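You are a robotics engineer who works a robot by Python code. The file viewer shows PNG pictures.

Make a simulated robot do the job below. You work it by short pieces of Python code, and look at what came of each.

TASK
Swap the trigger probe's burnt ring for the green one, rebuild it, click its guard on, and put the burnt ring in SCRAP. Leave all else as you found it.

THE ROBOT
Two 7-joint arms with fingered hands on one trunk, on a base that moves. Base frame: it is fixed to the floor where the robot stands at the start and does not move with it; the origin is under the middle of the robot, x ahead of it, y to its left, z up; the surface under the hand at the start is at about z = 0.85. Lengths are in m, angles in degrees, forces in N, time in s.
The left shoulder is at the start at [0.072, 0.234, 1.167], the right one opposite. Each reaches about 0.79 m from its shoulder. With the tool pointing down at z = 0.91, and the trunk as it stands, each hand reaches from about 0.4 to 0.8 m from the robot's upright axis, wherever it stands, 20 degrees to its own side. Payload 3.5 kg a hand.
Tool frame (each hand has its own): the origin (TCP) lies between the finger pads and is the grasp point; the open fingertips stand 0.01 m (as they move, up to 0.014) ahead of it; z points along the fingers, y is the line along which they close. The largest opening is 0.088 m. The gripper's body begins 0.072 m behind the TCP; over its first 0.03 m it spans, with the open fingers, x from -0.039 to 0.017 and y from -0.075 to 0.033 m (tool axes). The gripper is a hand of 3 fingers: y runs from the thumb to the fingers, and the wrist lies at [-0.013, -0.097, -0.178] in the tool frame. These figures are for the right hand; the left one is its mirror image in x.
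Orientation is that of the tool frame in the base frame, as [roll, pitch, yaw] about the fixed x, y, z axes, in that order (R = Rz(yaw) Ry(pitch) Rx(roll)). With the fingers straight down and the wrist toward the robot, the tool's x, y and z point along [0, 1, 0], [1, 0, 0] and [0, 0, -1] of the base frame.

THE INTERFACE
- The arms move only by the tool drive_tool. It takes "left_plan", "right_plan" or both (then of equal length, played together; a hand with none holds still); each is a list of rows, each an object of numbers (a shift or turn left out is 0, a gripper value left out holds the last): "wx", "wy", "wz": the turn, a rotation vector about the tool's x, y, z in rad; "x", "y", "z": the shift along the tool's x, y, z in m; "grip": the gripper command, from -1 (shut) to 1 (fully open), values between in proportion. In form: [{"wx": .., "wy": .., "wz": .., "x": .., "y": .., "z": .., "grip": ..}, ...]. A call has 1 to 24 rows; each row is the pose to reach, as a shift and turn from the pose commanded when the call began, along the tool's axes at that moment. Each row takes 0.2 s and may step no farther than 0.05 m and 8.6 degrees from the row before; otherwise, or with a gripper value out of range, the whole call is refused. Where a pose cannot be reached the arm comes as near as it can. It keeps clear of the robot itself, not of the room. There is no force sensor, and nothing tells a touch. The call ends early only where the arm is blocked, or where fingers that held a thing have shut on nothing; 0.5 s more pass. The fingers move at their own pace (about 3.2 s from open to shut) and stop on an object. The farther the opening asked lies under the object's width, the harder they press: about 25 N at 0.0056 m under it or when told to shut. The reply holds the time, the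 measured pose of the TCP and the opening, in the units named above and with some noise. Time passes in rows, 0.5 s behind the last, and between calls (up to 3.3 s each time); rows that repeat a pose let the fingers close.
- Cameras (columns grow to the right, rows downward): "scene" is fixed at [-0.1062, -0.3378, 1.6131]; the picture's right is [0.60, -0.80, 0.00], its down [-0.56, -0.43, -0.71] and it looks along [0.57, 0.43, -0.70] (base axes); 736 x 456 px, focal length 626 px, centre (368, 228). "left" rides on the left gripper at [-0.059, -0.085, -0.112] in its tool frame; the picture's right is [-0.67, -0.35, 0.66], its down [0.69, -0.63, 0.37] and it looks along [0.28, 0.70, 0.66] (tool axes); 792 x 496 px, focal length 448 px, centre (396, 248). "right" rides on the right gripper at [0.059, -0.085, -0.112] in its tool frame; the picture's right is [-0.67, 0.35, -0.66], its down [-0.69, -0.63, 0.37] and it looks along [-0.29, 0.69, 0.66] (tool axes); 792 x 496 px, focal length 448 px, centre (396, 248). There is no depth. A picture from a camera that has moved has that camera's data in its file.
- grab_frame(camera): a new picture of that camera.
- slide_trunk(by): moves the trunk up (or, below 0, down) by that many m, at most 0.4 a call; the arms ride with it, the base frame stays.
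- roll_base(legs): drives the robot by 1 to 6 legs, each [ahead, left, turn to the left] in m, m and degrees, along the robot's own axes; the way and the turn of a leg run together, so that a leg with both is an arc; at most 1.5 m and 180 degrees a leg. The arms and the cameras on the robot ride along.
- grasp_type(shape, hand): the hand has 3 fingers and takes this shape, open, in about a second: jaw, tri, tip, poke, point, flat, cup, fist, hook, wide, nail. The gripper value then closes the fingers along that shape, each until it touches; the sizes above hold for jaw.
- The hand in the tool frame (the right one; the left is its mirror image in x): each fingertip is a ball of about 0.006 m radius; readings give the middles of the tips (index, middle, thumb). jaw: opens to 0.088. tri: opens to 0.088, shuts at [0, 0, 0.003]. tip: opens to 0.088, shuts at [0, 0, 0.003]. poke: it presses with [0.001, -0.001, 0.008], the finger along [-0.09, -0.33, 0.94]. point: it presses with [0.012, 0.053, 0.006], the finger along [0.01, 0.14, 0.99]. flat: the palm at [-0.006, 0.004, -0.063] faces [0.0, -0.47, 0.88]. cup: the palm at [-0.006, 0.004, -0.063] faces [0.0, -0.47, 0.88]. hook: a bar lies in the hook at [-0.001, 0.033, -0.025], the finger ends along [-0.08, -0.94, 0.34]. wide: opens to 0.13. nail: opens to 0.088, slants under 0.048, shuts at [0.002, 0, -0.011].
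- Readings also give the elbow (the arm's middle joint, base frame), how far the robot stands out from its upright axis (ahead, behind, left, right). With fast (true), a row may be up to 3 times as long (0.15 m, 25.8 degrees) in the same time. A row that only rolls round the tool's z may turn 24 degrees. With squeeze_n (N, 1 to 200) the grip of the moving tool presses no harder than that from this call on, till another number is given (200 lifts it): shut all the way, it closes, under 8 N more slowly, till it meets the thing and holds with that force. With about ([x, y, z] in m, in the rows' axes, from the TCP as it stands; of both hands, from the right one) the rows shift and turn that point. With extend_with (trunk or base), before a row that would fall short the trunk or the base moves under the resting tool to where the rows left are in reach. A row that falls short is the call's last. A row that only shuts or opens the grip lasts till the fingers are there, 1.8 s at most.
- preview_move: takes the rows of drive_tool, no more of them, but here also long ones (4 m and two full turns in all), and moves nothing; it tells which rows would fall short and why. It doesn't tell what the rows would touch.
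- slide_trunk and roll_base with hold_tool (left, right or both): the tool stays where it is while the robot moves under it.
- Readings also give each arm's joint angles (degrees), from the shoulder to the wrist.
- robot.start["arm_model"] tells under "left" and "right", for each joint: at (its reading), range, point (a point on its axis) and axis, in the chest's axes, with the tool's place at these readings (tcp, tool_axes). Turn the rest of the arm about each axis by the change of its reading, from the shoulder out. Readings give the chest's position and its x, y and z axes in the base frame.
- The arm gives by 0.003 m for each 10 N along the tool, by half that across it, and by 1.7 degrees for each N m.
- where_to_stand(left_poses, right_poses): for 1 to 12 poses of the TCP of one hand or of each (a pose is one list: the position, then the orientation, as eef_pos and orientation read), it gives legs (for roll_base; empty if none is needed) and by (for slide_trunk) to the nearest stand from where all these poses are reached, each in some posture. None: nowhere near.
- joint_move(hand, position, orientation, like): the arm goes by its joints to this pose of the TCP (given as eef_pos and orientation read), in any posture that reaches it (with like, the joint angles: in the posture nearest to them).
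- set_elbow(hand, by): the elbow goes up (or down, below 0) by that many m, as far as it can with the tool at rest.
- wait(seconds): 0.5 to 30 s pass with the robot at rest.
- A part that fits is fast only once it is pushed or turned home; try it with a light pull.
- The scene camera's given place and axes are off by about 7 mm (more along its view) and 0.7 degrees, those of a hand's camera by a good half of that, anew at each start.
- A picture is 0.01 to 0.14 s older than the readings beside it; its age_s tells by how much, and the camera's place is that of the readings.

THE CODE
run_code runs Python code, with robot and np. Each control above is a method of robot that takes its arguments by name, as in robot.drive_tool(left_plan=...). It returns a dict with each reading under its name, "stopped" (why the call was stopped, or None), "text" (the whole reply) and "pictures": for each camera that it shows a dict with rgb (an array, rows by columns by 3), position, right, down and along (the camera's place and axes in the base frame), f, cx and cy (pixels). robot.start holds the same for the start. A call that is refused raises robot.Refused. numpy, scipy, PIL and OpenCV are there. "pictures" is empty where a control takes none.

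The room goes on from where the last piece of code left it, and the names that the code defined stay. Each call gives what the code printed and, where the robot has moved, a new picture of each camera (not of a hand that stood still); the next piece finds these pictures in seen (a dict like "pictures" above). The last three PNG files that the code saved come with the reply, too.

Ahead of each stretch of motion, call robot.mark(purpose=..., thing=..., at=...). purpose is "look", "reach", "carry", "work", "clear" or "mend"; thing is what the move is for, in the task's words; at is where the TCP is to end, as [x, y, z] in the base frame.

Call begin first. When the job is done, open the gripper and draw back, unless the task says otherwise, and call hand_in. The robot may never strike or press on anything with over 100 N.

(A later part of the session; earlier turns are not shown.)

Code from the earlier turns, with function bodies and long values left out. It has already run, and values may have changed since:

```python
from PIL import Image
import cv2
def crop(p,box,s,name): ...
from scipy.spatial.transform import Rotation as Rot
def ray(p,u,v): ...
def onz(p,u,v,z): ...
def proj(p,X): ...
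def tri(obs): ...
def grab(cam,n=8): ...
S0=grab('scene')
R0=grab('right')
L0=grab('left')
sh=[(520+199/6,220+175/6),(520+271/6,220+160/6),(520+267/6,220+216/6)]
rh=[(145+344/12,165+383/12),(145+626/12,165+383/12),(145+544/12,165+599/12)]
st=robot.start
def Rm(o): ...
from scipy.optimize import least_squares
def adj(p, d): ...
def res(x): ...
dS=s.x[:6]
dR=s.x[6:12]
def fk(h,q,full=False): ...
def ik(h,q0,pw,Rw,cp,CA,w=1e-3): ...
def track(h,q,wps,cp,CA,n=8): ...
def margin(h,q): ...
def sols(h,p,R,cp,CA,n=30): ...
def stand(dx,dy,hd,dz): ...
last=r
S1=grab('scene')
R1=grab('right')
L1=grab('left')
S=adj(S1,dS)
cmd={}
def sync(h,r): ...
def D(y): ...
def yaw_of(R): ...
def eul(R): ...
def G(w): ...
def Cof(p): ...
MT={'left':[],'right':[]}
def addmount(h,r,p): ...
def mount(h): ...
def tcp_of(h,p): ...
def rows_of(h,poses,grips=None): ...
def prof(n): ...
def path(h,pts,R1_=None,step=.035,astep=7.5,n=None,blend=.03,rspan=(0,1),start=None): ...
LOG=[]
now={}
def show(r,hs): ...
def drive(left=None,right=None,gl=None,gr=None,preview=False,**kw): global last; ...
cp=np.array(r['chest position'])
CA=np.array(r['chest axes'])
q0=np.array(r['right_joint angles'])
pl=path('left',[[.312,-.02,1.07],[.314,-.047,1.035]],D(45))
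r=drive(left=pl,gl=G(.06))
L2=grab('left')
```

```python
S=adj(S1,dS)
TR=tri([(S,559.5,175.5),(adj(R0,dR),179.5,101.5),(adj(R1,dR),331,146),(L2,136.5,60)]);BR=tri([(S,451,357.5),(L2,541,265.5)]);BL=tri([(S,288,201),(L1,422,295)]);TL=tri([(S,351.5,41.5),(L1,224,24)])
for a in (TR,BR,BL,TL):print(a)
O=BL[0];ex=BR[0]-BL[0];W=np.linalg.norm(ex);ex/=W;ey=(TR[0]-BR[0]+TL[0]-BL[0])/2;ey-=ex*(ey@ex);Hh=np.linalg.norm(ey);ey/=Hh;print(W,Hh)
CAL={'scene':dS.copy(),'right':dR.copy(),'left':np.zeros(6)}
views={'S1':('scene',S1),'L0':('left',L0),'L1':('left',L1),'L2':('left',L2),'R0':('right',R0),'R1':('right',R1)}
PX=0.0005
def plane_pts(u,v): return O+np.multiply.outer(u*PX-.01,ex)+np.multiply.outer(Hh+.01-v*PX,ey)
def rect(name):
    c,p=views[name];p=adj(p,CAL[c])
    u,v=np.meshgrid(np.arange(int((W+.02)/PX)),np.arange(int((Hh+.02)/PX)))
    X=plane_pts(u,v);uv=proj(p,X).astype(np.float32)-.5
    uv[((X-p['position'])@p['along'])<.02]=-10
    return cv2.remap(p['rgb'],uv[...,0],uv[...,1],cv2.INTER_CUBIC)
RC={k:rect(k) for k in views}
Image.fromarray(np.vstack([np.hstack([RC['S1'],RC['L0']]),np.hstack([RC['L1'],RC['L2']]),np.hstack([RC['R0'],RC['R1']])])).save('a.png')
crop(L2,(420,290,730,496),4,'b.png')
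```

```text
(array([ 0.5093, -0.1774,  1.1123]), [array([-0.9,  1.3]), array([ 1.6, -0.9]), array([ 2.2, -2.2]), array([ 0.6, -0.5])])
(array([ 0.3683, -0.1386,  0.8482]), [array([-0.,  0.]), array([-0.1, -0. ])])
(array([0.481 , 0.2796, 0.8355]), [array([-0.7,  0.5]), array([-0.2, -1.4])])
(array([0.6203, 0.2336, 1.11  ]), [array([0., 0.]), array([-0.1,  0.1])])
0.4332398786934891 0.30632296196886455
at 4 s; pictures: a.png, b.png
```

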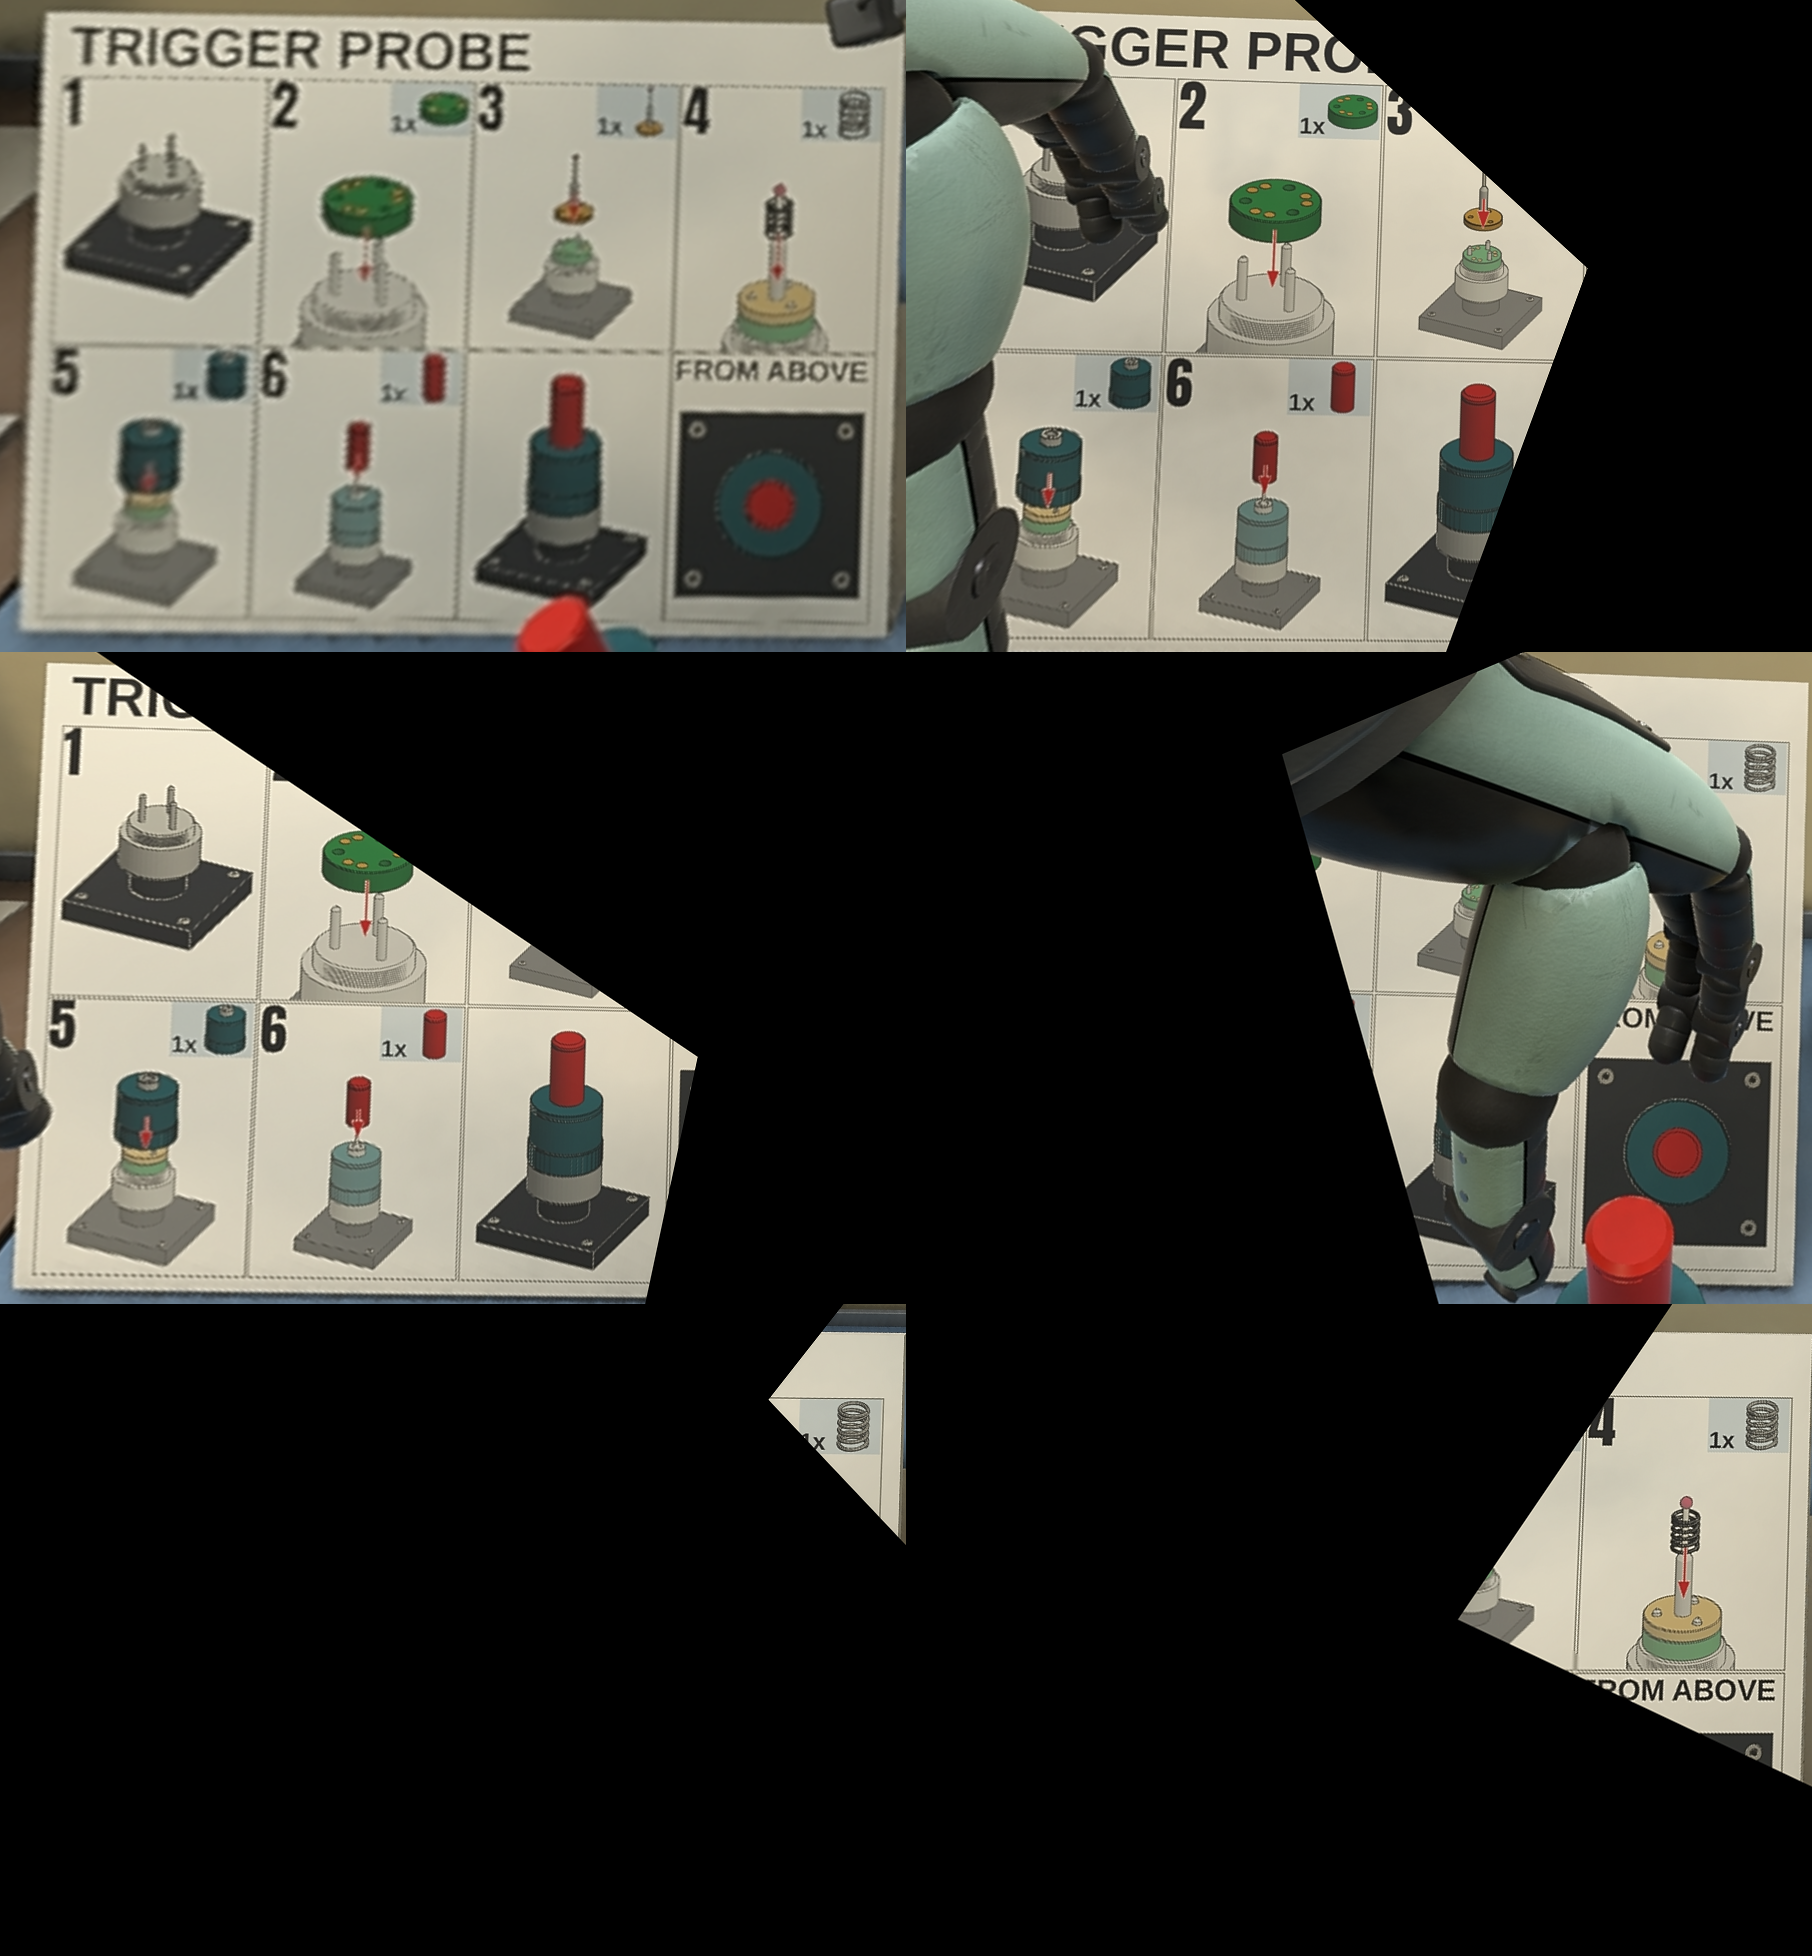

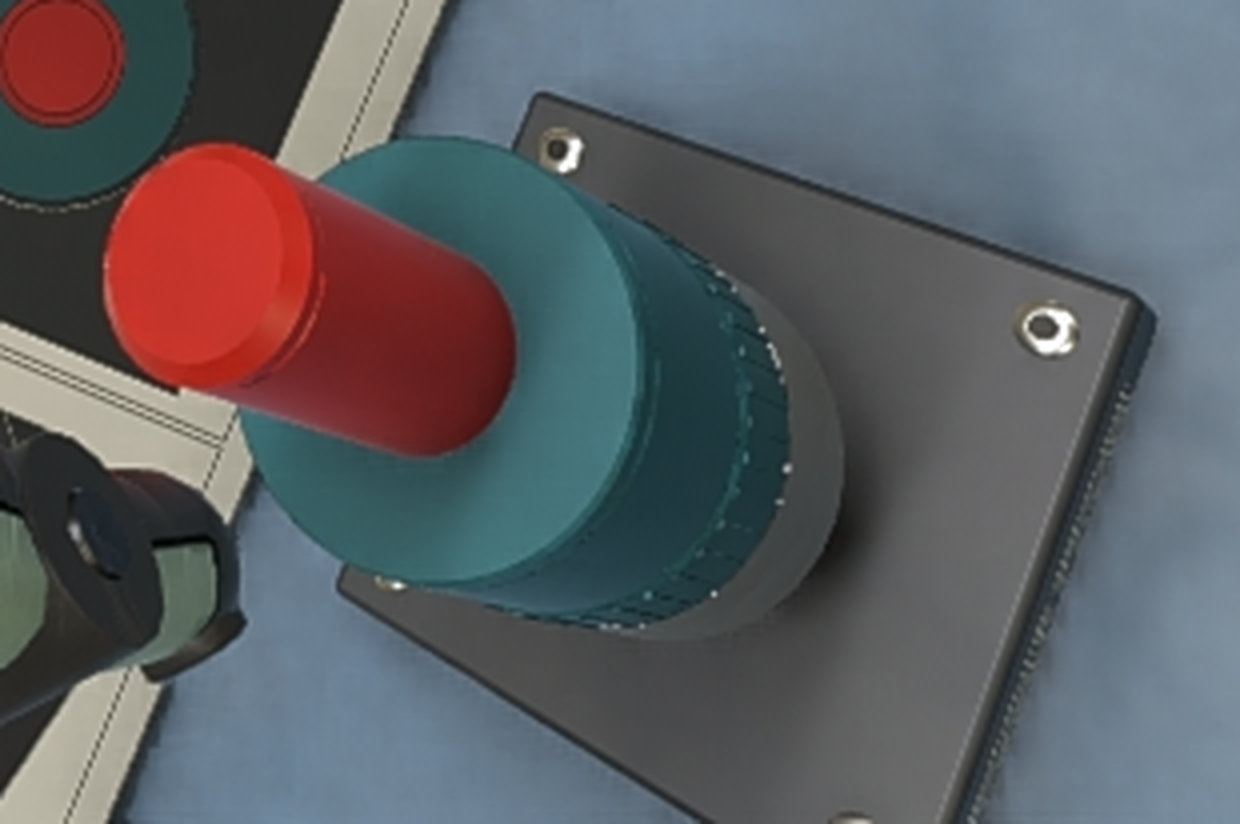

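```python
from scipy.sparse import lil_matrix
def gray(im,s): return cv2.GaussianBlur(cv2.cvtColor(im,cv2.COLOR_RGB2GRAY).astype(np.float32),(0,0),s)
def match(A,B,u,v,hw=18,sr=16):
    u=int(u);v=int(v)
    T=A[v-hw:v+hw+1,u-hw:u+hw+1];Bp=cv2.copyMakeBorder(B,sr,sr,sr,sr,cv2.BORDER_CONSTANT)
    I=Bp[v-hw:v+hw+1+2*sr,u-hw:u+hw+1+2*sr]
    if T.shape!=(2*hw+1,)*2 or T.std()<4:return None
    m=cv2.matchTemplate(I,T,cv2.TM_CCOEFF_NORMED);j,i=np.unravel_index(m.argmax(),m.shape)
    if min(i,j)==0 or max(i,j)==2*sr:return None
    g=np.array([m[j,i+1]-m[j,i-1],m[j+1,i]-m[j-1,i]])/2;xy=(m[j+1,i+1]+m[j-1,i-1]-m[j+1,i-1]-m[j-1,i+1])/4
    Hs=np.array([[m[j,i+1]+m[j,i-1]-2*m[j,i],xy],[xy,m[j+1,i]+m[j-1,i]-2*m[j,i]]])
    if np.linalg.eigvalsh(Hs).max()>-0.002:return None
    d=-np.linalg.solve(Hs,g)
    return u+i-sr+d[0],v+j-sr+d[1],m[j,i]
def board_tracks():
    RC={k:rect(k) for k in views};Gs={k:gray(RC[k],.8 if k=='S1' else 2.4) for k in views};Gf={k:gray(RC[k],1.3) for k in views}
    F=cv2.goodFeaturesToTrack(Gs['S1'],140,.01,20,blockSize=15)[:,0];tr=[]
    for u,v in F:
        if u<45 or u>880 or v<25 or v>605 or (u>790 and v<72) or (490<u<680 and v>570):continue
        ok={}
        for k in views:
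            if k=='S1':continue
            m=match(Gs['S1'],Gs[k],u,v)
            if m and m[2]>.94 and RC[k][max(0,int(m[1])-19):int(m[1])+20,int(m[0])-19:int(m[0])+20].sum(-1).min()>0:ok[k]=m
        if not ok:continue
        ks=sorted(ok,key=lambda k:-ok[k][2]);ref=ks[0];a=ok[ref]
        for k in ks[1:]:
            m=match(Gf[ref],Gf[k],round(a[0]),round(a[1]))
            if m and m[2]>.93: ok[k]=(m[0]+a[0]-round(a[0]),m[1]+a[1]-round(a[1]),m[2])
            else: del ok[k]
        ok['S1']=(int(u),int(v),1)
        tr.append({k:proj(adj(views[k][1],CAL[views[k][0]]),plane_pts(np.array(m[0]),np.array(m[1]))) for k,m in ok.items()})
    return tr
manual={'sA':{'S1':(320+745/8,265+672/8),'L2':(420+557/4,290+149/4)},'sB':{'S1':(320+428/8,265+897/8),'L2':(420+1043/4,290+327/4)}}
for i in range(3):manual['h%d'%i]={'S1':sh[i],'R0':rh[i]}
def BA(tr,manual):
    cams=['scene','left','right'];n0=np.cross(ex,ey);names=list(manual)
    allt=tr+[manual[k] for k in names];N=len(allt);nb=len(tr)
    X0=np.array([tri([(adj(views[k][1],CAL[views[k][0]]),*uv) for k,uv in t.items()])[0] for t in allt])
    vk=list(views);obs={k:([i for i,t in enumerate(allt) if k in t],np.array([t[k] for t in allt if k in t])) for k in vk}
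    def res(x):
        X=x[21:].reshape(-1,3);o=[]
        for k in vk:
            idx,uv=obs[k]
            if not idx:continue
            c=cams.index(views[k][0]);o.append(((proj(adj(views[k][1],x[6*c:6*c+6]),X[idx])-uv)/.25).ravel())
        Y=X[:nb]-O;o.append((Y@n0-x[18]-x[19]*(Y@ex)-x[20]*(Y@ey))/5e-5)
        o.append(x[:18]/np.r_[.005,.005,.01,[.008]*3,.003,.003,.005,[.005]*3,.003,.003,.005,[.005]*3])
        return np.concatenate(o)
    s=least_squares(res,np.r_[CAL['scene'],CAL['left'],CAL['right'],0,0,0,X0.ravel()],loss='soft_l1',f_scale=2,x_scale=1e-3,max_nfev=40)
    sd=np.sqrt(np.diag(np.linalg.inv(s.jac.T@s.jac)))
    for i,c in enumerate(cams):CAL[c]=s.x[6*i:6*i+6];print(c,CAL[c],'+-',sd[6*i:6*i+6])
    print('rms',np.sqrt(np.mean(s.fun**2)),{k:len(obs[k][0]) for k in vk})
    X=s.x[21:].reshape(-1,3)
    for i,k in enumerate(names):print(k,X[nb+i],sd[21+3*(nb+i):24+3*(nb+i)])
    return s,dict(zip(names,X[nb:]))
s,MP=BA(board_tracks(),manual)
def cal(c,p):return adj(p,CAL[c])
print(tri([(cal('scene',S1),320+468/8,265+170/8),(cal('left',L2),420+196/4,290+257/4)]))
print(tri([(cal('scene',S1),451,357.5),(cal('left',L2),541,265.5)]),tri([(cal('scene',S1),288,201),(cal('left',L1),422,295)]))
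```

```text
scene [ 0.0009 -0.0008 -0.0014 -0.0079  0.0078  0.0064] +- [0.002  0.0022 0.002  0.0017 0.0017 0.0012]
left [-0.002   0.0005  0.0033  0.0064  0.0082 -0.0007] +- [0.0018 0.0013 0.0021 0.0013 0.0019 0.0011]
right [-0.0002 -0.0026  0.0045  0.0043  0.0039  0.0035] +- [0.0017 0.0013 0.0018 0.0036 0.0025 0.0023]
rms 2.221615431750957 {'S1': 98, 'L0': 51, 'L1': 56, 'L2': 9, 'R0': 5, 'R1': 11}
sA [ 0.3436 -0.0923  0.8596] [0.0027 0.001  0.0057]
sB [ 0.2753 -0.0743  0.8534] [0.0015 0.0003 0.0038]
h0 [ 0.6315 -0.1681  0.8697] [0.006  0.0014 0.0093]
h1 [ 0.6477 -0.181   0.8705] [0.0079 0.0013 0.0114]
h2 [ 0.6295 -0.1888  0.8688] [0.0065 0.001  0.0102]
(array([ 0.3114, -0.0476,  0.9992]), [array([ 0.9, -1.7]), array([6.4, 1.3])])
(array([ 0.3647, -0.1383,  0.8525]), [array([ 0.6, -0.8]), array([1.9, 0.5])]) (array([0.4704, 0.267 , 0.8516]), [array([-0.1,  0.1]), array([-0. , -0.2])])
at 4 s; pictures: none, as the robot has not moved
```

```python
def adj(p,d):
    C=Cof(p);C2=C@Rot.from_rotvec(d[3:6]).as_matrix()
    q=dict(p);q['position']=np.array(p['position'])+C@d[:3];q['right'],q['down'],q['along']=C2.T
    if len(d)>6:q['k1']=d[6];q['f']=p['f']*(1+d[7])
    return q
def proj(p,X):
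    X=np.array(X,float)-p['position'];z=X@p['along'];a=(X@p['right'])/z;b=(X@p['down'])/z
    s=p['f']*(1+p.get('k1',0)*np.minimum(a*a+b*b,1.6))
    return np.stack([p['cx']+s*a,p['cy']+s*b],-1)
def ray(p,u,v):
    a0=(u-p['cx'])/p['f'];b0=(v-p['cy'])/p['f'];a,b=a0,b0
    for i in range(12):
        s=1+p.get('k1',0)*(a*a+b*b);a,b=a0/s,b0/s
    d=np.array(p['along'])+np.array(p['right'])*a+np.array(p['down'])*b
    return np.array(p['position']),d/np.linalg.norm(d)
for c in CAL:CAL[c]=np.r_[CAL[c][:6],0,0]
def shiftb(p,b):
    Rz=Rot.from_rotvec([0,0,b[2]]).as_matrix();q=dict(p)
    for k in('right','down','along'):q[k]=Rz@p[k]
    q['position']=Rz@p['position']+[b[0],b[1],0];return q
SAMEZ=[['sA','sB'],['h0','h1','h2']]
def BA(tr,manual,sk=.05,sf=.01,sb=1e-5,keep=True):
    cams=['scene','left','right'];n0=np.cross(ex,ey);names=list(manual)
    allt=tr+[manual[k] for k in names];nb=len(tr)
    X0=np.array([tri([(adj(views[k][1],CAL[views[k][0]]),*uv) for k,uv in t.items()])[0] for t in allt])
    vk=list(views);obs={k:([i for i,t in enumerate(allt) if k in t],np.array([t[k] for t in allt if k in t])) for k in vk}
    def res(x,rep=False):
        X=x[30:].reshape(-1,3);o=[]
        for k in vk:
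            idx,uv=obs[k]
            if not idx:continue
            c=cams.index(views[k][0]);p=adj(views[k][1],x[8*c:8*c+8])
            if k in('L0','R0'):p=shiftb(p,x[27:30])
            o.append(((proj(p,X[idx])-uv)/.25).ravel())
            if rep:print(k,len(idx),round(float(np.sqrt(np.mean(o[-1]**2))*.25),2),end='; ')
        Y=X[:nb]-O;o.append((Y@n0-x[24]-x[25]*(Y@ex)-x[26]*(Y@ey))/1e-4)
        o.append(x[:24]/np.r_[.005,.005,.01,[.008]*3,sk,sf,.003,.003,.005,[.005]*3,sk,sf,.003,.003,.005,[.005]*3,sk,sf]);o.append(x[27:30]/sb)
        for g in SAMEZ:
            z=X[[nb+names.index(k) for k in g],2];o.append((z-z.mean())/1e-4)
        return np.concatenate(o)
    s=least_squares(res,np.r_[CAL['scene'],CAL['left'],CAL['right'],np.zeros(6),X0.ravel()],x_scale=1e-3,max_nfev=15)
    s=least_squares(res,s.x,loss='soft_l1',f_scale=2,x_scale=1e-3,max_nfev=15)
    sd=np.sqrt(np.diag(np.linalg.inv(s.jac.T@s.jac)))
    for i,c in enumerate(cams):
        if keep:CAL[c]=s.x[8*i:8*i+8]
        print(c,s.x[8*i:8*i+8],'+-',sd[8*i:8*i+8])
    res(s.x,True);print('cost',s.cost,'base',s.x[27:30])
    X=s.x[30:].reshape(-1,3)
    for i,k in enumerate(names):print(k,X[nb+i],sd[30+3*(nb+i):33+3*(nb+i)])
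    return s,dict(zip(names,X[nb:]))
TRK=board_tracks()
s,MP=BA(TRK,manual,sb=.005,keep=False)
s,MP=BA(TRK,manual)
print(tri([(cal('scene',S1),320+468/8,265+170/8),(cal('left',L2),420+196/4,290+257/4)]))
print(tri([(cal('scene',S1),451,357.5),(cal('left',L2),541,265.5)]),tri([(cal('scene',S1),288,201),(cal('left',L1),422,295)]))
```

```text
scene [ 0.0062 -0.0014  0.0041 -0.0078  0.0026  0.0066 -0.0397 -0.0008] +- [0.0022 0.0021 0.0064 0.0016 0.0031 0.0031 0.0185 0.0061]
left [ 0.0015 -0.0007 -0.0006  0.0071  0.0022 -0.0069 -0.0041 -0.0126] +- [0.0017 0.0011 0.0023 0.0027 0.0022 0.0028 0.0023 0.0035]
right [ 0.0018  0.0022 -0.001   0.0235  0.0039  0.0033  0.0113  0.0005] +- [0.0023 0.0018 0.0027 0.0041 0.0039 0.003  0.0046 0.0076]
S1 97 0.14; L0 61 0.06; L1 53 0.07; L2 8 0.16; R0 5 0.15; R1 11 0.11; cost 52.81310143654164 base [ 0.0005 -0.0006  0.0004]
sA [ 0.3355 -0.0917  0.8677] [0.0018 0.0014 0.0047]
sB [ 0.2668 -0.0735  0.8676] [0.0011 0.0011 0.0047]
h0 [ 0.6499 -0.1622  0.8473] [0.0056 0.0028 0.0057]
h1 [ 0.6679 -0.1757  0.8473] [0.0059 0.0029 0.0057]
h2 [ 0.6471 -0.1844  0.8473] [0.0056 0.0028 0.0057]
scene [ 0.0078 -0.0017  0.006  -0.0073 -0.0006  0.0039 -0.0398 -0.0008] +- [0.0016 0.0021 0.0055 0.0014 0.0015 0.0014 0.0184 0.0058]
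left [ 0.0014 -0.0005 -0.0011  0.0041 -0.0002 -0.0094 -0.004  -0.012 ] +- [0.0016 0.001  0.002  0.0009 0.0011 0.001  0.0022 0.0032]
right [ 0.001   0.0008 -0.0003  0.0264  0.0031  0.001   0.0106 -0.0018] +- [0.0017 0.0012 0.0022 0.0029 0.0035 0.0017 0.0043 0.0073]
S1 97 0.14; L0 61 0.06; L1 53 0.08; L2 8 0.16; R0 5 0.15; R1 11 0.11; cost 53.745192404009515 base [ 0. -0. -0.]
sA [ 0.3355 -0.0906  0.8691] [0.0005 0.0004 0.0027]
sB [ 0.2669 -0.0727  0.869 ] [0.0004 0.0003 0.0027]
h0 [ 0.6492 -0.1595  0.8487] [0.0024 0.0008 0.0035]
h1 [ 0.6672 -0.1729  0.8486] [0.0025 0.0008 0.0035]
h2 [ 0.6465 -0.1817  0.8487] [0.0024 0.0007 0.0035]
(array([ 0.3098, -0.0475,  1.0005]), [array([-0.1,  0.2]), array([-0.6, -0.1])])
(array([ 0.3606, -0.1375,  0.8591]), [array([-0.4,  0.5]), array([-1.2, -0.3])]) (array([0.4573, 0.2557, 0.8691]), [array([-0.1,  0.1]), array([-0. , -0.1])])
at 4 s; pictures: none, as the robot has not moved
```

```python
from scipy.ndimage import map_coordinates
def edge_line(p,a,b,n=40,w=4):
    im=p['rgb'].astype(float);a=np.array(a,float);b=np.array(b,float);t=(b-a)/np.linalg.norm(b-a);nn=np.array([-t[1],t[0]]);o=[]
    ss=np.arange(-w,w+.01,.1)
    for f in np.linspace(0,1,n):
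        c=a+(b-a)*f
        Q=c+ss[:,None,None]*nn+np.arange(-3,3.1,1)[None,:,None]*t-.5
        v=np.stack([map_coordinates(im[...,k],[Q[...,1],Q[...,0]],order=1).mean(1) for k in range(3)],1)
        g=np.linalg.norm(np.gradient(v,axis=0),axis=1);g=np.clip(g-.5*g.max(),0,None);o.append(c+nn*(g@ss)/g.sum())
    return np.array(o)
def k1fit(p,E):
    def f(k):
        q=dict(p);q['k1']=k[0];d=np.array([ray(q,*e)[1] for e in E]);n=np.linalg.svd(d)[2][-1];n*=np.sign(n[0]);return d@n*p['f']
    s=least_squares(f,[0.],loss='soft_l1',f_scale=.1);return s.x,np.std(f([0])),np.std(s.fun)
print('R0 wall',k1fit(R0,edge_line(R0,(112,5),(385,377))))
print('L1 board bottom',k1fit(L1,edge_line(L1,(430,292),(785,197))))
print('L1 board left',k1fit(L1,edge_line(L1,(228,30),(355,204))))
print('L2 board right',k1fit(L2,edge_line(L2,(145,64),(533,262))))
print('R1 board right',k1fit(R1,edge_line(R1,(8,326),(298,165))))
print('S top',k1fit(S0,edge_line(S0,(356,44),(554,172))),k1fit(S0,edge_line(S0,(556,182),(454,352))))
s,MP=BA(TRK,manual,sk=1e-4,sf=1e-4,keep=False)
```

```text
R0 wall (array([0.2532]), np.float64(1.8430439881912095), np.float64(1.1780559584243933))
L1 board bottom (array([0.0004]), np.float64(0.020610009157082155), np.float64(0.020584123419644922))
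L1 board left (array([-0.1304]), np.float64(0.05264519650703101), np.float64(0.04555406982672561))
L2 board right (array([-0.0053]), np.float64(0.07816562997533831), np.float64(0.0762199254862191))
R1 board right (array([0.0003]), np.float64(0.02456828622301461), np.float64(0.024526892351367242))
S top (array([-0.0004]), np.float64(0.03931005804766151), np.float64(0.03930789595433736)) (array([-0.0096]), np.float64(0.10331908170014295), np.float64(0.10339420084733067))
scene [ 0.0044 -0.0009  0.0035 -0.0052  0.0033  0.005  -0.      0.    ] +- [0.0012 0.0019 0.0018 0.0012 0.0012 0.001  0.0001 0.0001]
left [ 0.0013 -0.0013 -0.0064  0.0066 -0.0024 -0.0074 -0.     -0.    ] +- [0.0016 0.001  0.0016 0.0006 0.001  0.0007 0.0001 0.0001]
right [-0.0005  0.0013 -0.0005  0.0308  0.009   0.0009  0.     -0.    ] +- [0.0016 0.001  0.0017 0.0022 0.0021 0.0017 0.0001 0.0001]
S1 97 0.15; L0 61 0.07; L1 53 0.08; L2 8 0.15; R0 5 0.22; R1 11 0.24; cost 71.76373699388277 base [ 0. -0. -0.]
sA [ 0.3345 -0.0909  0.8722] [0.0004 0.0003 0.0026]
sB [ 0.2661 -0.0729  0.8721] [0.0003 0.0003 0.0026]
h0 [ 0.6524 -0.1589  0.847 ] [0.0023 0.0007 0.0035]
h1 [ 0.6707 -0.1724  0.847 ] [0.0024 0.0007 0.0035]
h2 [ 0.6498 -0.1812  0.847 ] [0.0023 0.0006 0.0035]
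at 4 s; pictures: none, as the robot has not moved
```

```python
def tiles(items,name,hw=12,s=14,cols=4):
    ims=[]
    for p,u,v in items:
        u=int(round(u));v=int(round(v))
        im=np.array(Image.fromarray(p['rgb']).crop((u-hw,v-hw,u+hw,v+hw)).resize((2*hw*s,2*hw*s),Image.BICUBIC))
        cv2.drawMarker(im,(hw*s,hw*s),(255,0,255),cv2.MARKER_CROSS,12,1);cv2.putText(im,'%d,%d'%(u,v),(4,16),0,.55,(255,0,255),1)
        im[-1]=255;im[:,-1]=255;ims.append(im)
    while len(ims)%cols:ims.append(ims[0]*0)
    Image.fromarray(np.vstack([np.hstack(ims[i:i+cols]) for i in range(0,len(ims),cols)])).save(name)
def fitline(E):
    c=E.mean(0);d=np.linalg.svd(E-c)[2][0];n=np.array([-d[1],d[0]]);return n,n@c,np.std((E-c)@n)
def corner(p,c,a,b,f=(.12,1)):
    c=np.array(c,float);L=[fitline(edge_line(p,c+(np.array(e)-c)*f[0],c+(np.array(e)-c)*f[1],n=14,w=2.5)) for e in(a,b)]
    x=np.linalg.solve([L[0][0],L[1][0]],[L[0][1],L[1][1]]);print(c,'->',x,round(L[0][2],2),round(L[1][2],2));return x
def blob(p,u,v,rad=3.5,dark=True):
    g=p['rgb'].astype(float).sum(-1)*(-1 if dark else 1)
    for it in range(4):
        yy,xx=np.mgrid[0:g.shape[0],0:g.shape[1]];m=(xx+.5-u)**2+(yy+.5-v)**2<rad**2
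        w=np.clip(g[m]-(g[m].max()*.4+g[m].min()*.6),0,None);u=(xx[m]+.5)@w/w.sum();v=(yy[m]+.5)@w/w.sum()
    return np.array([u,v])
manual['foot']={'S1':corner(S0,(540.2,293.3),(508,267),(480,335)),'R0':corner(R0,(114.5,283),(62,212),(10,335)),'R1':corner(R1,(204.5,295),(183,238),(60,339))}
manual['TR']={'S1':corner(S0,(559.5,175.5),(480,124),(520,240)),'R0':corner(R0,(179.5,101.5),(115,18),(70,192)),'R1':corner(R1,(331,146),(275,20),(200,219)),'L2':corner(L2,(136.5,60),(300,143),(90,145))}
manual['BR']={'S1':corner(S0,(451,357.5),(410,318),(480,309)),'L2':corner(L2,(541,265.5),(440,214),(520,318))}
manual['BL']={'S1':corner(S1,(288,201),(345,256),(315,134)),'L1':corner(L1,(422,295),(560,258),(392,254))}
manual['TL']={'S1':corner(S1,(351.5,41.5),(430,92),(330,95)),'L1':corner(L1,(224,24),(243,4),(290,114),f=(.25,.9))}
tiles([(views[k][1],*uv) for n in ('foot','TR','BR','BL','TL') for k,uv in manual[n].items()]+[(R1,275,238)],'a.png',hw=16,s=10,cols=5)
```

```text
[540.2 293.3] -> [540.2434 293.2811] 0.02 0.07
[114.5 283. ] -> [115.0532 282.2655] 0.03 0.02
[204.5 295. ] -> [205.6134 294.9871] 0.03 0.04
[559.5 175.5] -> [559.0262 175.5479] 0.05 0.09
[179.5 101.5] -> [178.6161  99.0835] 0.5 0.03
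[331. 146.] -> [331.7686 145.0666] 0.03 0.02
[136.5  60. ] -> [136.3483  59.4026] 0.06 0.03
[451.  357.5] -> [450.2449 358.5563] 0.05 0.05
[541.  265.5] -> [541.4236 265.4798] 0.08 0.04
[288. 201.] -> [287.2739 200.7521] 0.03 0.05
[422. 295.] -> [419.8964 295.5965] 0.02 0.05
[351.5  41.5] -> [351.148   41.0357] 0.03 0.09
[224.  24.] -> [223.7383  24.9595] 0.02 0.02
at 4 s; pictures: a.png
```

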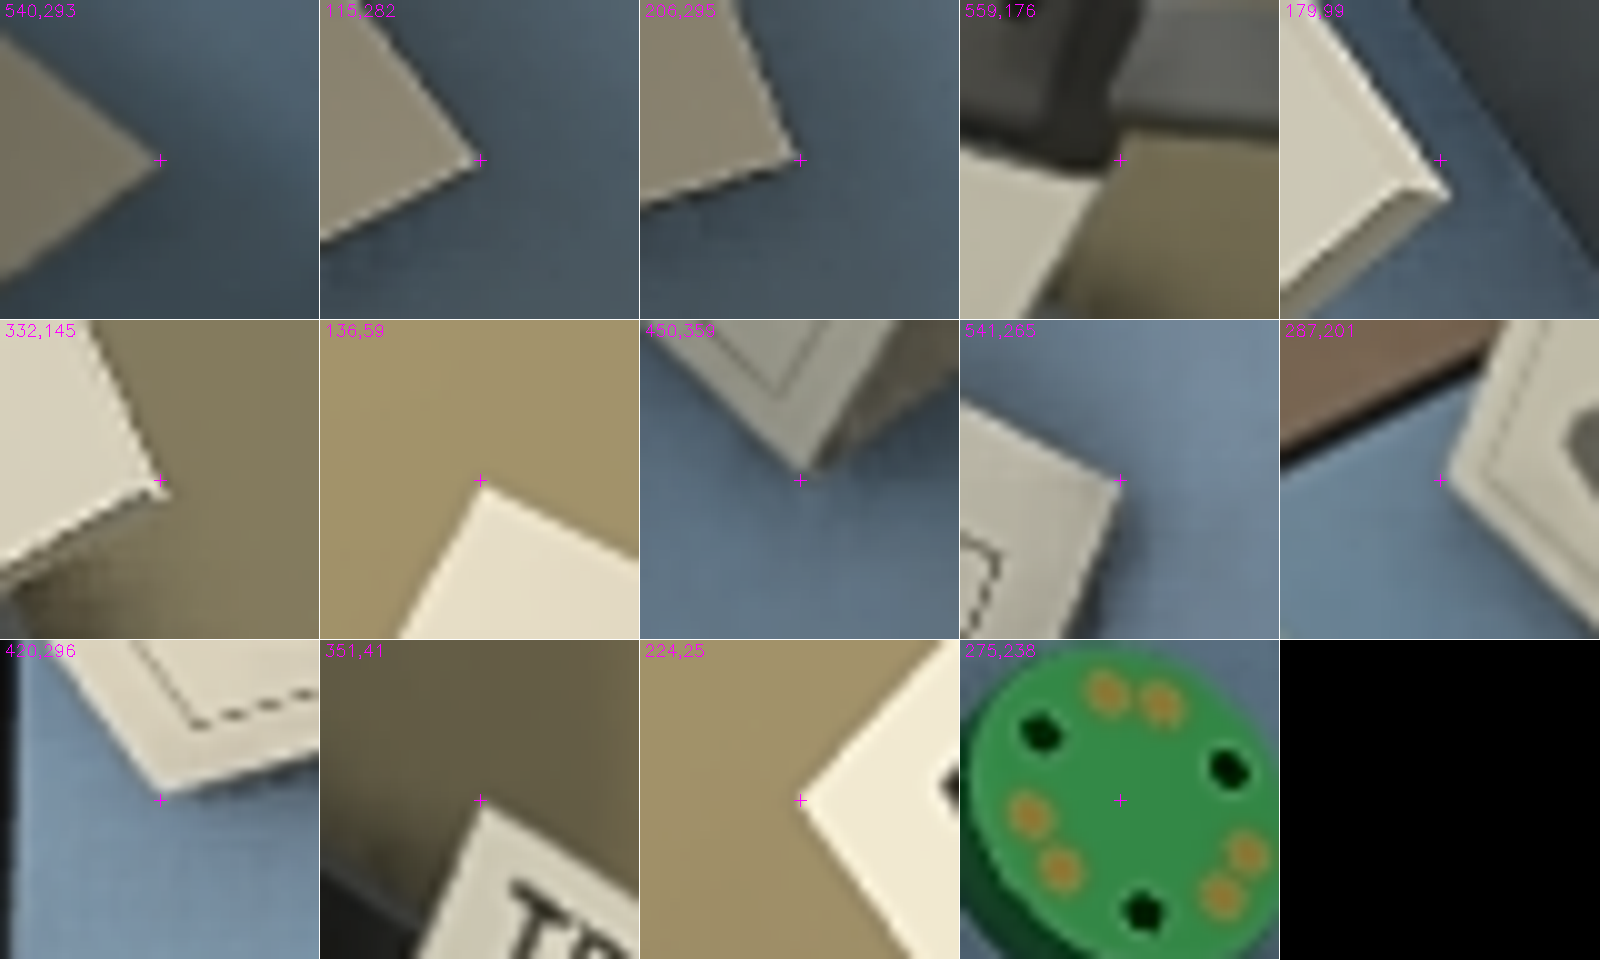

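```python
del manual['TR']
for i,(u,v) in enumerate([(1041,733),(1229,769),(1144,912)]):
    manual['h%d'%i]['R1']=blob(R1,275+(u-1120)/10,238+(v-800)/10);manual['h%d'%i]['R0']=blob(R0,*rh[i])
SAMEZ=[['sA','sB'],['h0','h1','h2'],['BR','BL']]
s,MP=BA(TRK,manual,sk=1e-4,sf=1e-4,keep=False)
s,MP=BA(TRK,manual,sk=1e-4,sf=.01,sb=.003,keep=False)
s,MP=BA(TRK,manual,sk=1e-4,sf=.01)
print(tri([(cal('scene',S1),320+468/8,265+170/8),(cal('left',L2),420+196/4,290+257/4)]))
```

```text
scene [ 0.0048 -0.0004  0.0037 -0.0051  0.0029  0.0052 -0.      0.    ] +- [0.0011 0.0019 0.0018 0.0011 0.0011 0.0009 0.0001 0.0001]
left [ 0.0016 -0.0011 -0.006   0.0065 -0.0023 -0.0074 -0.     -0.    ] +- [0.0016 0.001  0.0016 0.0006 0.001  0.0007 0.0001 0.0001]
right [-0.0001  0.0006  0.      0.0249  0.0054  0.0033  0.     -0.    ] +- [0.0016 0.001  0.0017 0.0017 0.0017 0.0016 0.0001 0.0001]
S1 101 0.14; L0 61 0.07; L1 55 0.09; L2 9 0.13; R0 6 0.42; R1 15 0.28; cost 80.28857868145118 base [ 0. -0. -0.]
sA [ 0.3346 -0.091   0.8716] [0.0004 0.0003 0.0026]
sB [ 0.2661 -0.0729  0.8716] [0.0003 0.0002 0.0026]
h0 [ 0.6474 -0.16    0.8516] [0.0017 0.0006 0.0031]
h1 [ 0.6654 -0.1734  0.8516] [0.0017 0.0006 0.0031]
h2 [ 0.6448 -0.1821  0.8516] [0.0016 0.0005 0.0031]
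foot [ 0.5502 -0.1846  0.8504] [0.0009 0.0004 0.0028]
BR [ 0.3586 -0.1377  0.8614] [0.0005 0.0003 0.0026]
BL [0.4653 0.2638 0.8614] [0.0006 0.0006 0.0026]
TL [0.6097 0.2265 1.1178] [0.0013 0.0008 0.0025]
scene [ 0.0043 -0.0015  0.0004 -0.0072  0.0042  0.0065 -0.      0.0023] +- [0.002  0.002  0.0061 0.0015 0.0028 0.0029 0.0001 0.0055]
left [ 0.0012 -0.0012 -0.0017  0.0067  0.0016 -0.0064 -0.     -0.0135] +- [0.0016 0.001  0.0022 0.0026 0.0021 0.0027 0.0001 0.003 ]
right [ 0.0006  0.0005  0.0014  0.019   0.0048  0.0049  0.     -0.0058] +- [0.0022 0.0016 0.0024 0.0034 0.0026 0.0028 0.0001 0.0039]
S1 101 0.14; L0 61 0.08; L1 55 0.11; L2 9 0.14; R0 6 0.24; R1 15 0.17; cost 68.0773876344297 base [-0.     -0.0003 -0.0005]
sA [ 0.3348 -0.0914  0.8696] [0.0016 0.0013 0.0043]
sB [ 0.2664 -0.0733  0.8696] [0.001  0.001  0.0043]
h0 [ 0.6443 -0.1624  0.8535] [0.0043 0.0026 0.0047]
h1 [ 0.6621 -0.1758  0.8535] [0.0045 0.0027 0.0047]
h2 [ 0.6416 -0.1844  0.8535] [0.0043 0.0026 0.0047]
foot [ 0.5481 -0.1864  0.8515] [0.0035 0.0024 0.0046]
BR [ 0.3586 -0.1384  0.8595] [0.0018 0.0017 0.0044]
BL [0.4657 0.2635 0.8595] [0.0024 0.0019 0.0044]
TL [0.6101 0.2256 1.117 ] [0.0039 0.0026 0.0031]
scene [ 0.0061 -0.0017 -0.0006 -0.0073  0.0013  0.0032 -0.      0.0033] +- [0.0012 0.002  0.0051 0.0013 0.0011 0.0012 0.0001 0.0054]
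left [ 0.0012 -0.0008 -0.0014  0.004   0.0002 -0.0094 -0.     -0.0128] +- [0.0016 0.001  0.0019 0.0009 0.0011 0.0009 0.0001 0.0029]
right [ 0.0007 -0.0001  0.0023  0.0228  0.0034  0.0021  0.     -0.0047] +- [0.0016 0.0011 0.0018 0.0018 0.0023 0.0016 0.0001 0.0035]
S1 101 0.14; L0 61 0.08; L1 55 0.1; L2 9 0.14; R0 6 0.25; R1 15 0.19; cost 69.13447857629225 base [ 0. -0. -0.]
sA [ 0.3356 -0.0908  0.8687] [0.0005 0.0003 0.0026]
sB [ 0.267  -0.0729  0.8686] [0.0004 0.0003 0.0026]
h0 [ 0.6469 -0.1602  0.8516] [0.0016 0.0006 0.0031]
h1 [ 0.6648 -0.1736  0.8516] [0.0017 0.0005 0.0031]
h2 [ 0.6443 -0.1824  0.8516] [0.0016 0.0005 0.0031]
foot [ 0.5502 -0.1849  0.85  ] [0.001  0.0004 0.0029]
BR [ 0.3596 -0.1377  0.8586] [0.0005 0.0004 0.0026]
BL [0.4651 0.2651 0.8586] [0.0006 0.0007 0.0026]
TL [0.6099 0.2279 1.1164] [0.0012 0.0009 0.0025]
(array([ 0.3096, -0.0476,  1.0005]), [array([-0.,  0.]), array([-0.1, -0. ])])
at 4 s; pictures: none, as the robot has not moved
```

```python
PC=np.array([.3096,-.0476])
def tcp_for(xy,z,R,off): 
    return np.r_[xy[0],xy[1],z]-R@np.r_[off[0],off[1],0]
gL=tcp_for(PC,.980,D(45),(.0018,.0006))
robot.mark(purpose='reach',thing='guard',at=list(gL))
pl=path('left',[gL+[0,0,.03],gL],D(45),step=.018)
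r=drive(left=pl,gl=G(.036))
L3=grab('left');views['L3']=('left',L3)
def circ(c,rad,z,n=90):
    a=np.linspace(0,2*np.pi,n);return np.stack([c[0]+rad*np.cos(a),c[1]+rad*np.sin(a),np.full(n,z)],1)
def overlay(p,box,s,curves,name,pts=()):
    im=np.array(Image.fromarray(p['rgb']).crop(box).resize(((box[2]-box[0])*s,(box[3]-box[1])*s),Image.BICUBIC))
    for c in curves:
        for u,v in (proj(p,c)-box[:2])*s: cv2.circle(im,(int(u),int(v)),1,(255,255,0),-1)
    for X in pts:
        u,v=(proj(p,X)-box[:2])*s;cv2.drawMarker(im,(int(u),int(v)),(255,0,255),cv2.MARKER_CROSS,14,1)
    Image.fromarray(im).save(name)
def tips(h): return [now[h][0]+now[h][1]@np.array(t) for t in last[h+'_fingertips']]
overlay(cal('left',L3),(300,220,600,496),4,[circ(PC,.0112,.998),circ(PC,.0112,.956),circ(PC,.025,.955)],'a.png',tips('left'))
```

```text
t 6.6 stopped: None
  left [ 0.306  -0.0454  0.9818] [179.96  -0.18  45.01] w 0.0353 err mm [-1.9  3.   1.8] deg [ 0.1  -0.16  0.01] 
    q [72.2, 32.8, -52.9, 121.1, 86.7, -94.8, 62.5] tips [[-0.005, 0.0246, 0.0032], [0.0096, 0.024, 0.0028], [0.0001, -0.0249, 0.0037]]
at 7 s; pictures: scene, left, a.png
```

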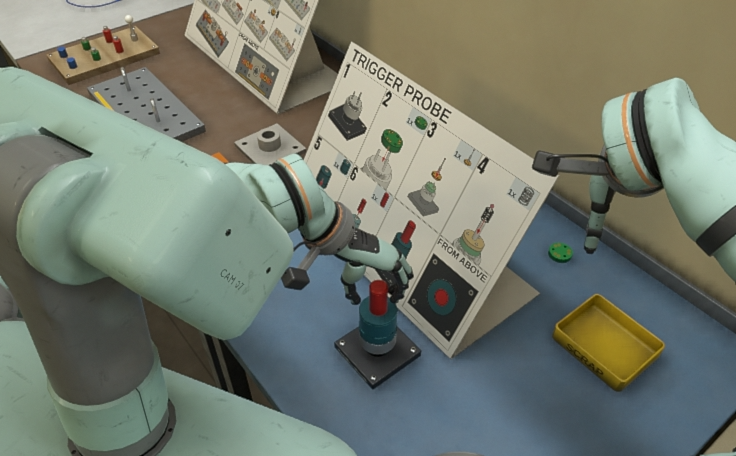

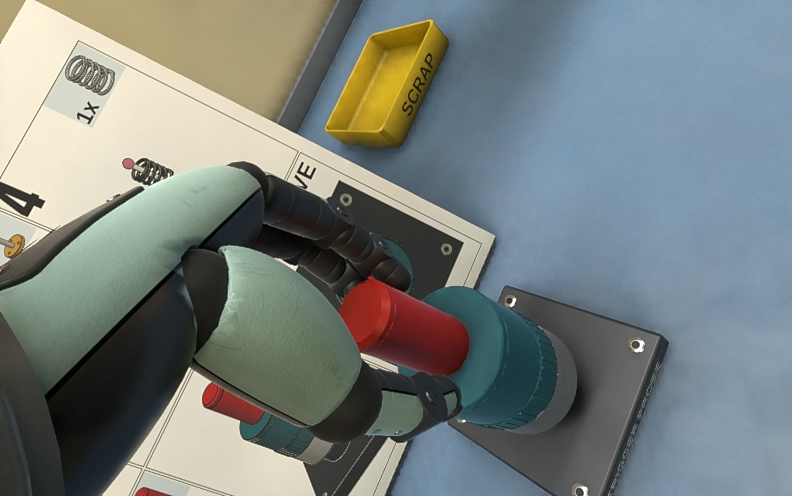

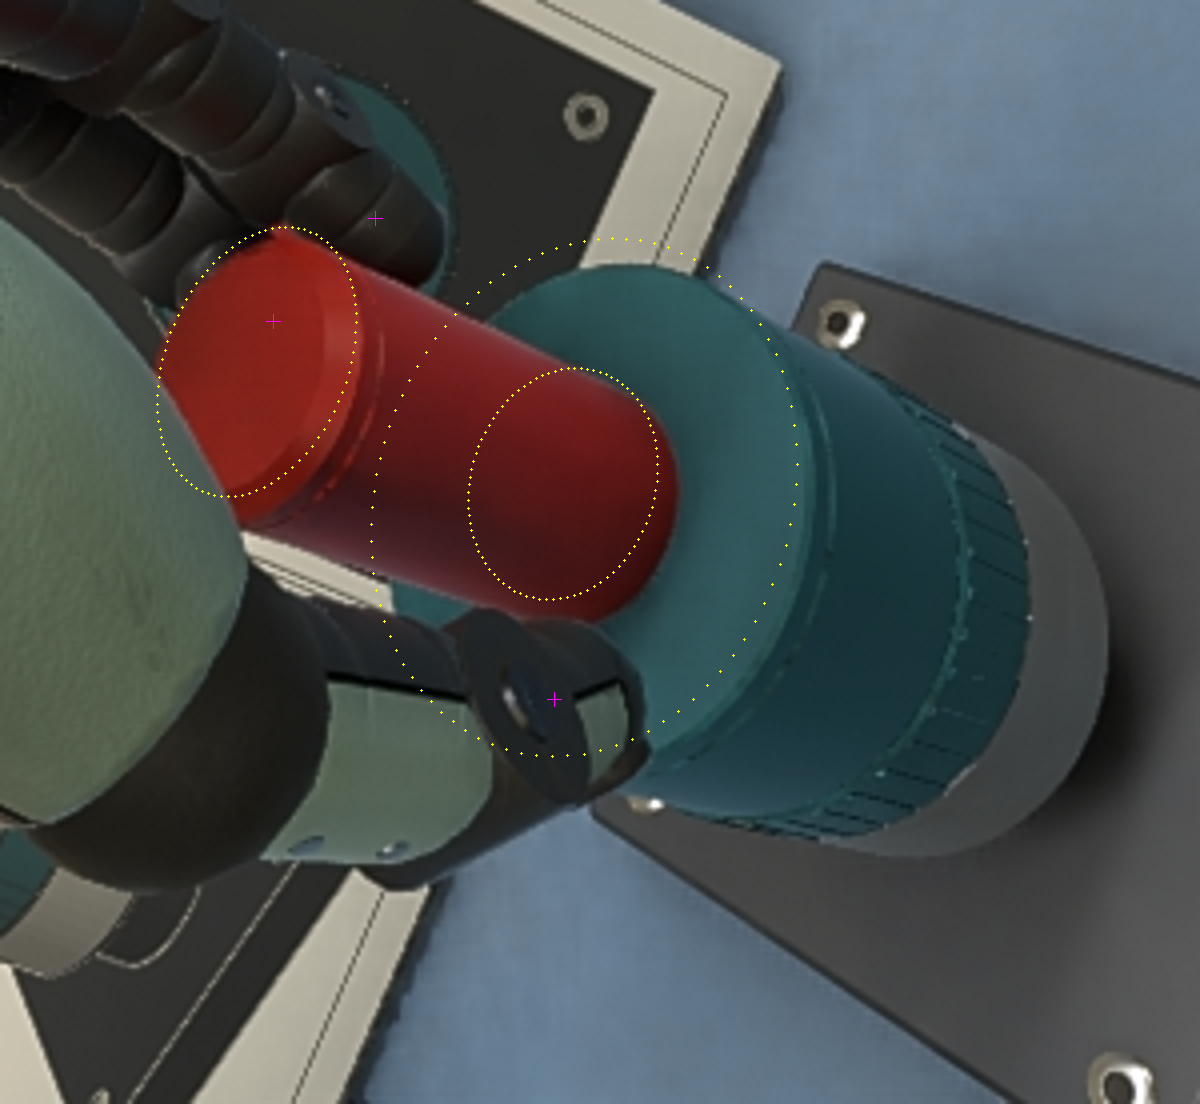

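```python
print(last['text']);print(LOG[0]['text'])
print(tcp_of('left',seen['left'])[0],tcp_of('left',L3)[0],cmd['left'][0],tcp_of('left',grab('left',1))[0])
_=drive(left=[cmd['left']],preview=True)
```

```text
clock: 6.6
left_eef_pos: [0.3058, -0.0465, 0.9807]
left_orientation: [179.9, -0.1, 45.0]
left_gripper_width: 0.0353
left_shape: jaw
left_fingertips: [[-0.005, 0.0246, 0.0032], [0.0096, 0.024, 0.0028], [0.0001, -0.0249, 0.0037]]
left_joint angles: [72.2, 32.8, -52.9, 121.1, 86.7, -94.8, 62.5]
left_elbow: [0.1721, 0.2943, 1.067]
right_eef_pos: [0.4407, -0.2474, 1.1402]
right_orientation: [-179.9, -0.1, 104.9]
right_gripper_width: 0.0877
right_shape: jaw
right_fingertips: [[0.0048, 0.0487, 0.0022], [-0.0093, 0.0503, 0.0034], [-0.0003, -0.0499, 0.0012]]
right_joint angles: [83.1, 89.9, -45.6, 120.8, -127.0, 99.5, -156.6]
right_elbow: [0.2281, -0.5347, 1.2389]
left joints allow a turn about the tool's z of: [110.0, -90.0]
trunk travel left (down, up): [-0.231, 0.224]
robot x, y, heading: [-0.082, -0.0992, 15.0]
stands out: [0.534, 0.264, 0.378, 0.569]
chest position: [-0.0706, -0.0976, 1.1533]
chest axes: [[0.9572, 0.2548, -0.1369], [-0.2571, 0.9664, 0.001], [0.1326, 0.0343, 0.9906]]
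clock: 4.3
left_eef_pos: [0.3136, -0.047, 1.036]
left_orientation: [179.8, -0.1, 45.0]
left_gripper_width: 0.0593
left_shape: jaw
left_fingertips: [[-0.0052, 0.0363, 0.0037], [0.0092, 0.0364, 0.0034], [0.0005, -0.0367, 0.0017]]
left_joint angles: [80.1, 34.2, -50.2, 118.8, 95.7, -96.5, 64.2]
left_elbow: [0.1833, 0.2932, 1.1149]
right_eef_pos: [0.4406, -0.2475, 1.1403]
right_orientation: [-179.9, -0.1, 104.9]
right_gripper_width: 0.0877
right_shape: jaw
right_fingertips: [[0.0048, 0.0487, 0.0022], [-0.0093, 0.0503, 0.0034], [-0.0003, -0.0499, 0.0012]]
right_joint angles: [82.9, 89.8, -45.7, 120.8, -127.1, 99.3, -156.5]
right_elbow: [0.2326, -0.5336, 1.2388]
left joints allow a turn about the tool's z of: [100.0, -110.0]
trunk travel left (down, up): [-0.231, 0.224]
robot x, y, heading: [-0.082, -0.0992, 15.0]
stands out: [0.533, 0.264, 0.372, 0.569]
chest position: [-0.0704, -0.0971, 1.1544]
chest axes: [[0.9574, 0.2549, -0.1356], [-0.2571, 0.9664, 0.001], [0.1313, 0.0339, 0.9908]]
[ 0.306  -0.0454  0.9818] [ 0.306  -0.0454  0.9818] [ 0.3079 -0.0484  0.98  ] [ 0.306  -0.0454  0.9818]
every row is in reach
left fingertips at the last pose, as now bent (base frame): [[0.318, -0.068, 0.978], [0.328, -0.058, 0.978], [0.287, -0.03, 0.978]]
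at 7 s; pictures: scene
```

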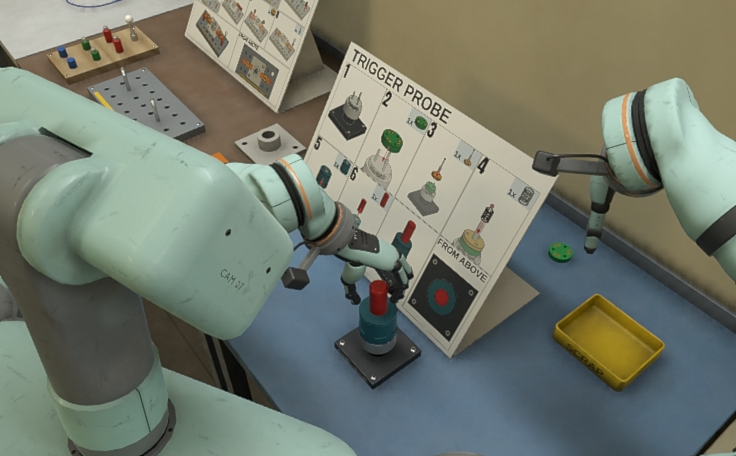

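```python
import re,ast,time
def prev_tips(h,row):
    r=robot.preview_move(**{h+'_plan':[row]})
    m=re.search(r'\(base frame\): (\[\[.*?\]\])',r['text']);return np.array(ast.literal_eval(m.group(1)))
def true_cmd(h,n=6):
    R=cmd[h][1];T=np.array(last[h+'_fingertips'])@R.T;o=[]
    for i in range(n):
        d=np.ones(3)*(i/n)*1e-3;dt=R.T@d
        o.append((prev_tips(h,dict(x=dt[0],y=dt[1],z=dt[2]))-T).mean(0)-d)
    return np.mean(o,0)
t=time.time()
for h in('left','right'):print(h,'aim',true_cmd(h),'mine',cmd[h][0],'read',last[h+'_eef_pos'],'cam',tcp_of(h,grab(h,1))[0])
print(time.time()-t)
r=robot.preview_move(left_plan=[{'x':0}]);print({k:v for k,v in r.items() if k!='pictures'})
r=robot.grab_frame(camera='left');print({k:v for k,v in r.items() if k!='pictures'})
for h in MT:
    for m in MT[h]:print(h,m[0],np.degrees(Rot.from_matrix(m[1]@mount(h)[1].T).as_rotvec()))
```

```text
left aim [ 0.3046 -0.0474  0.9813] mine [ 0.3079 -0.0484  0.98  ] read [0.3058, -0.0465, 0.9807] cam [ 0.306  -0.0454  0.9818]
right aim [ 0.4393 -0.2468  1.1412] mine [ 0.4412 -0.2478  1.1392] read [0.4407, -0.2474, 1.1402] cam [ 0.4412 -0.2476  1.1393]
2.7312099933624268
{'stopped': None, 'text': 'every row is in reach\nleft fingertips at the last pose, as now bent (base frame): [[0.318, -0.068, 0.978], [0.328, -0.058, 0.978], [0.287, -0.03, 0.978]]', 'every row is in reach': '', 'left fingertips at the last pose, as now bent (base frame)': [[0.318, -0.068, 0.978], [0.328, -0.058, 0.978], [0.287, -0.03, 0.978]]}
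{'stopped': None, 'text': 'taken', 'taken': ''}
left [-0.0587 -0.0863 -0.111 ] [-0.0626  0.0669  0.1646]
left [-0.0582 -0.0857 -0.1098] [ 0.0495 -0.1188 -0.0466]
left [-0.0586 -0.0852 -0.11  ] [-0.0438 -0.0312 -0.11  ]
left [-0.0576 -0.0864 -0.1117] [ 0.057   0.0831 -0.008 ]
right [ 0.0583 -0.0855 -0.1128] [ 0.0135 -0.0326  0.0482]
right [ 0.0573 -0.0845 -0.1111] [-0.0135  0.0326 -0.0482]
at 7 s; pictures: scene
```

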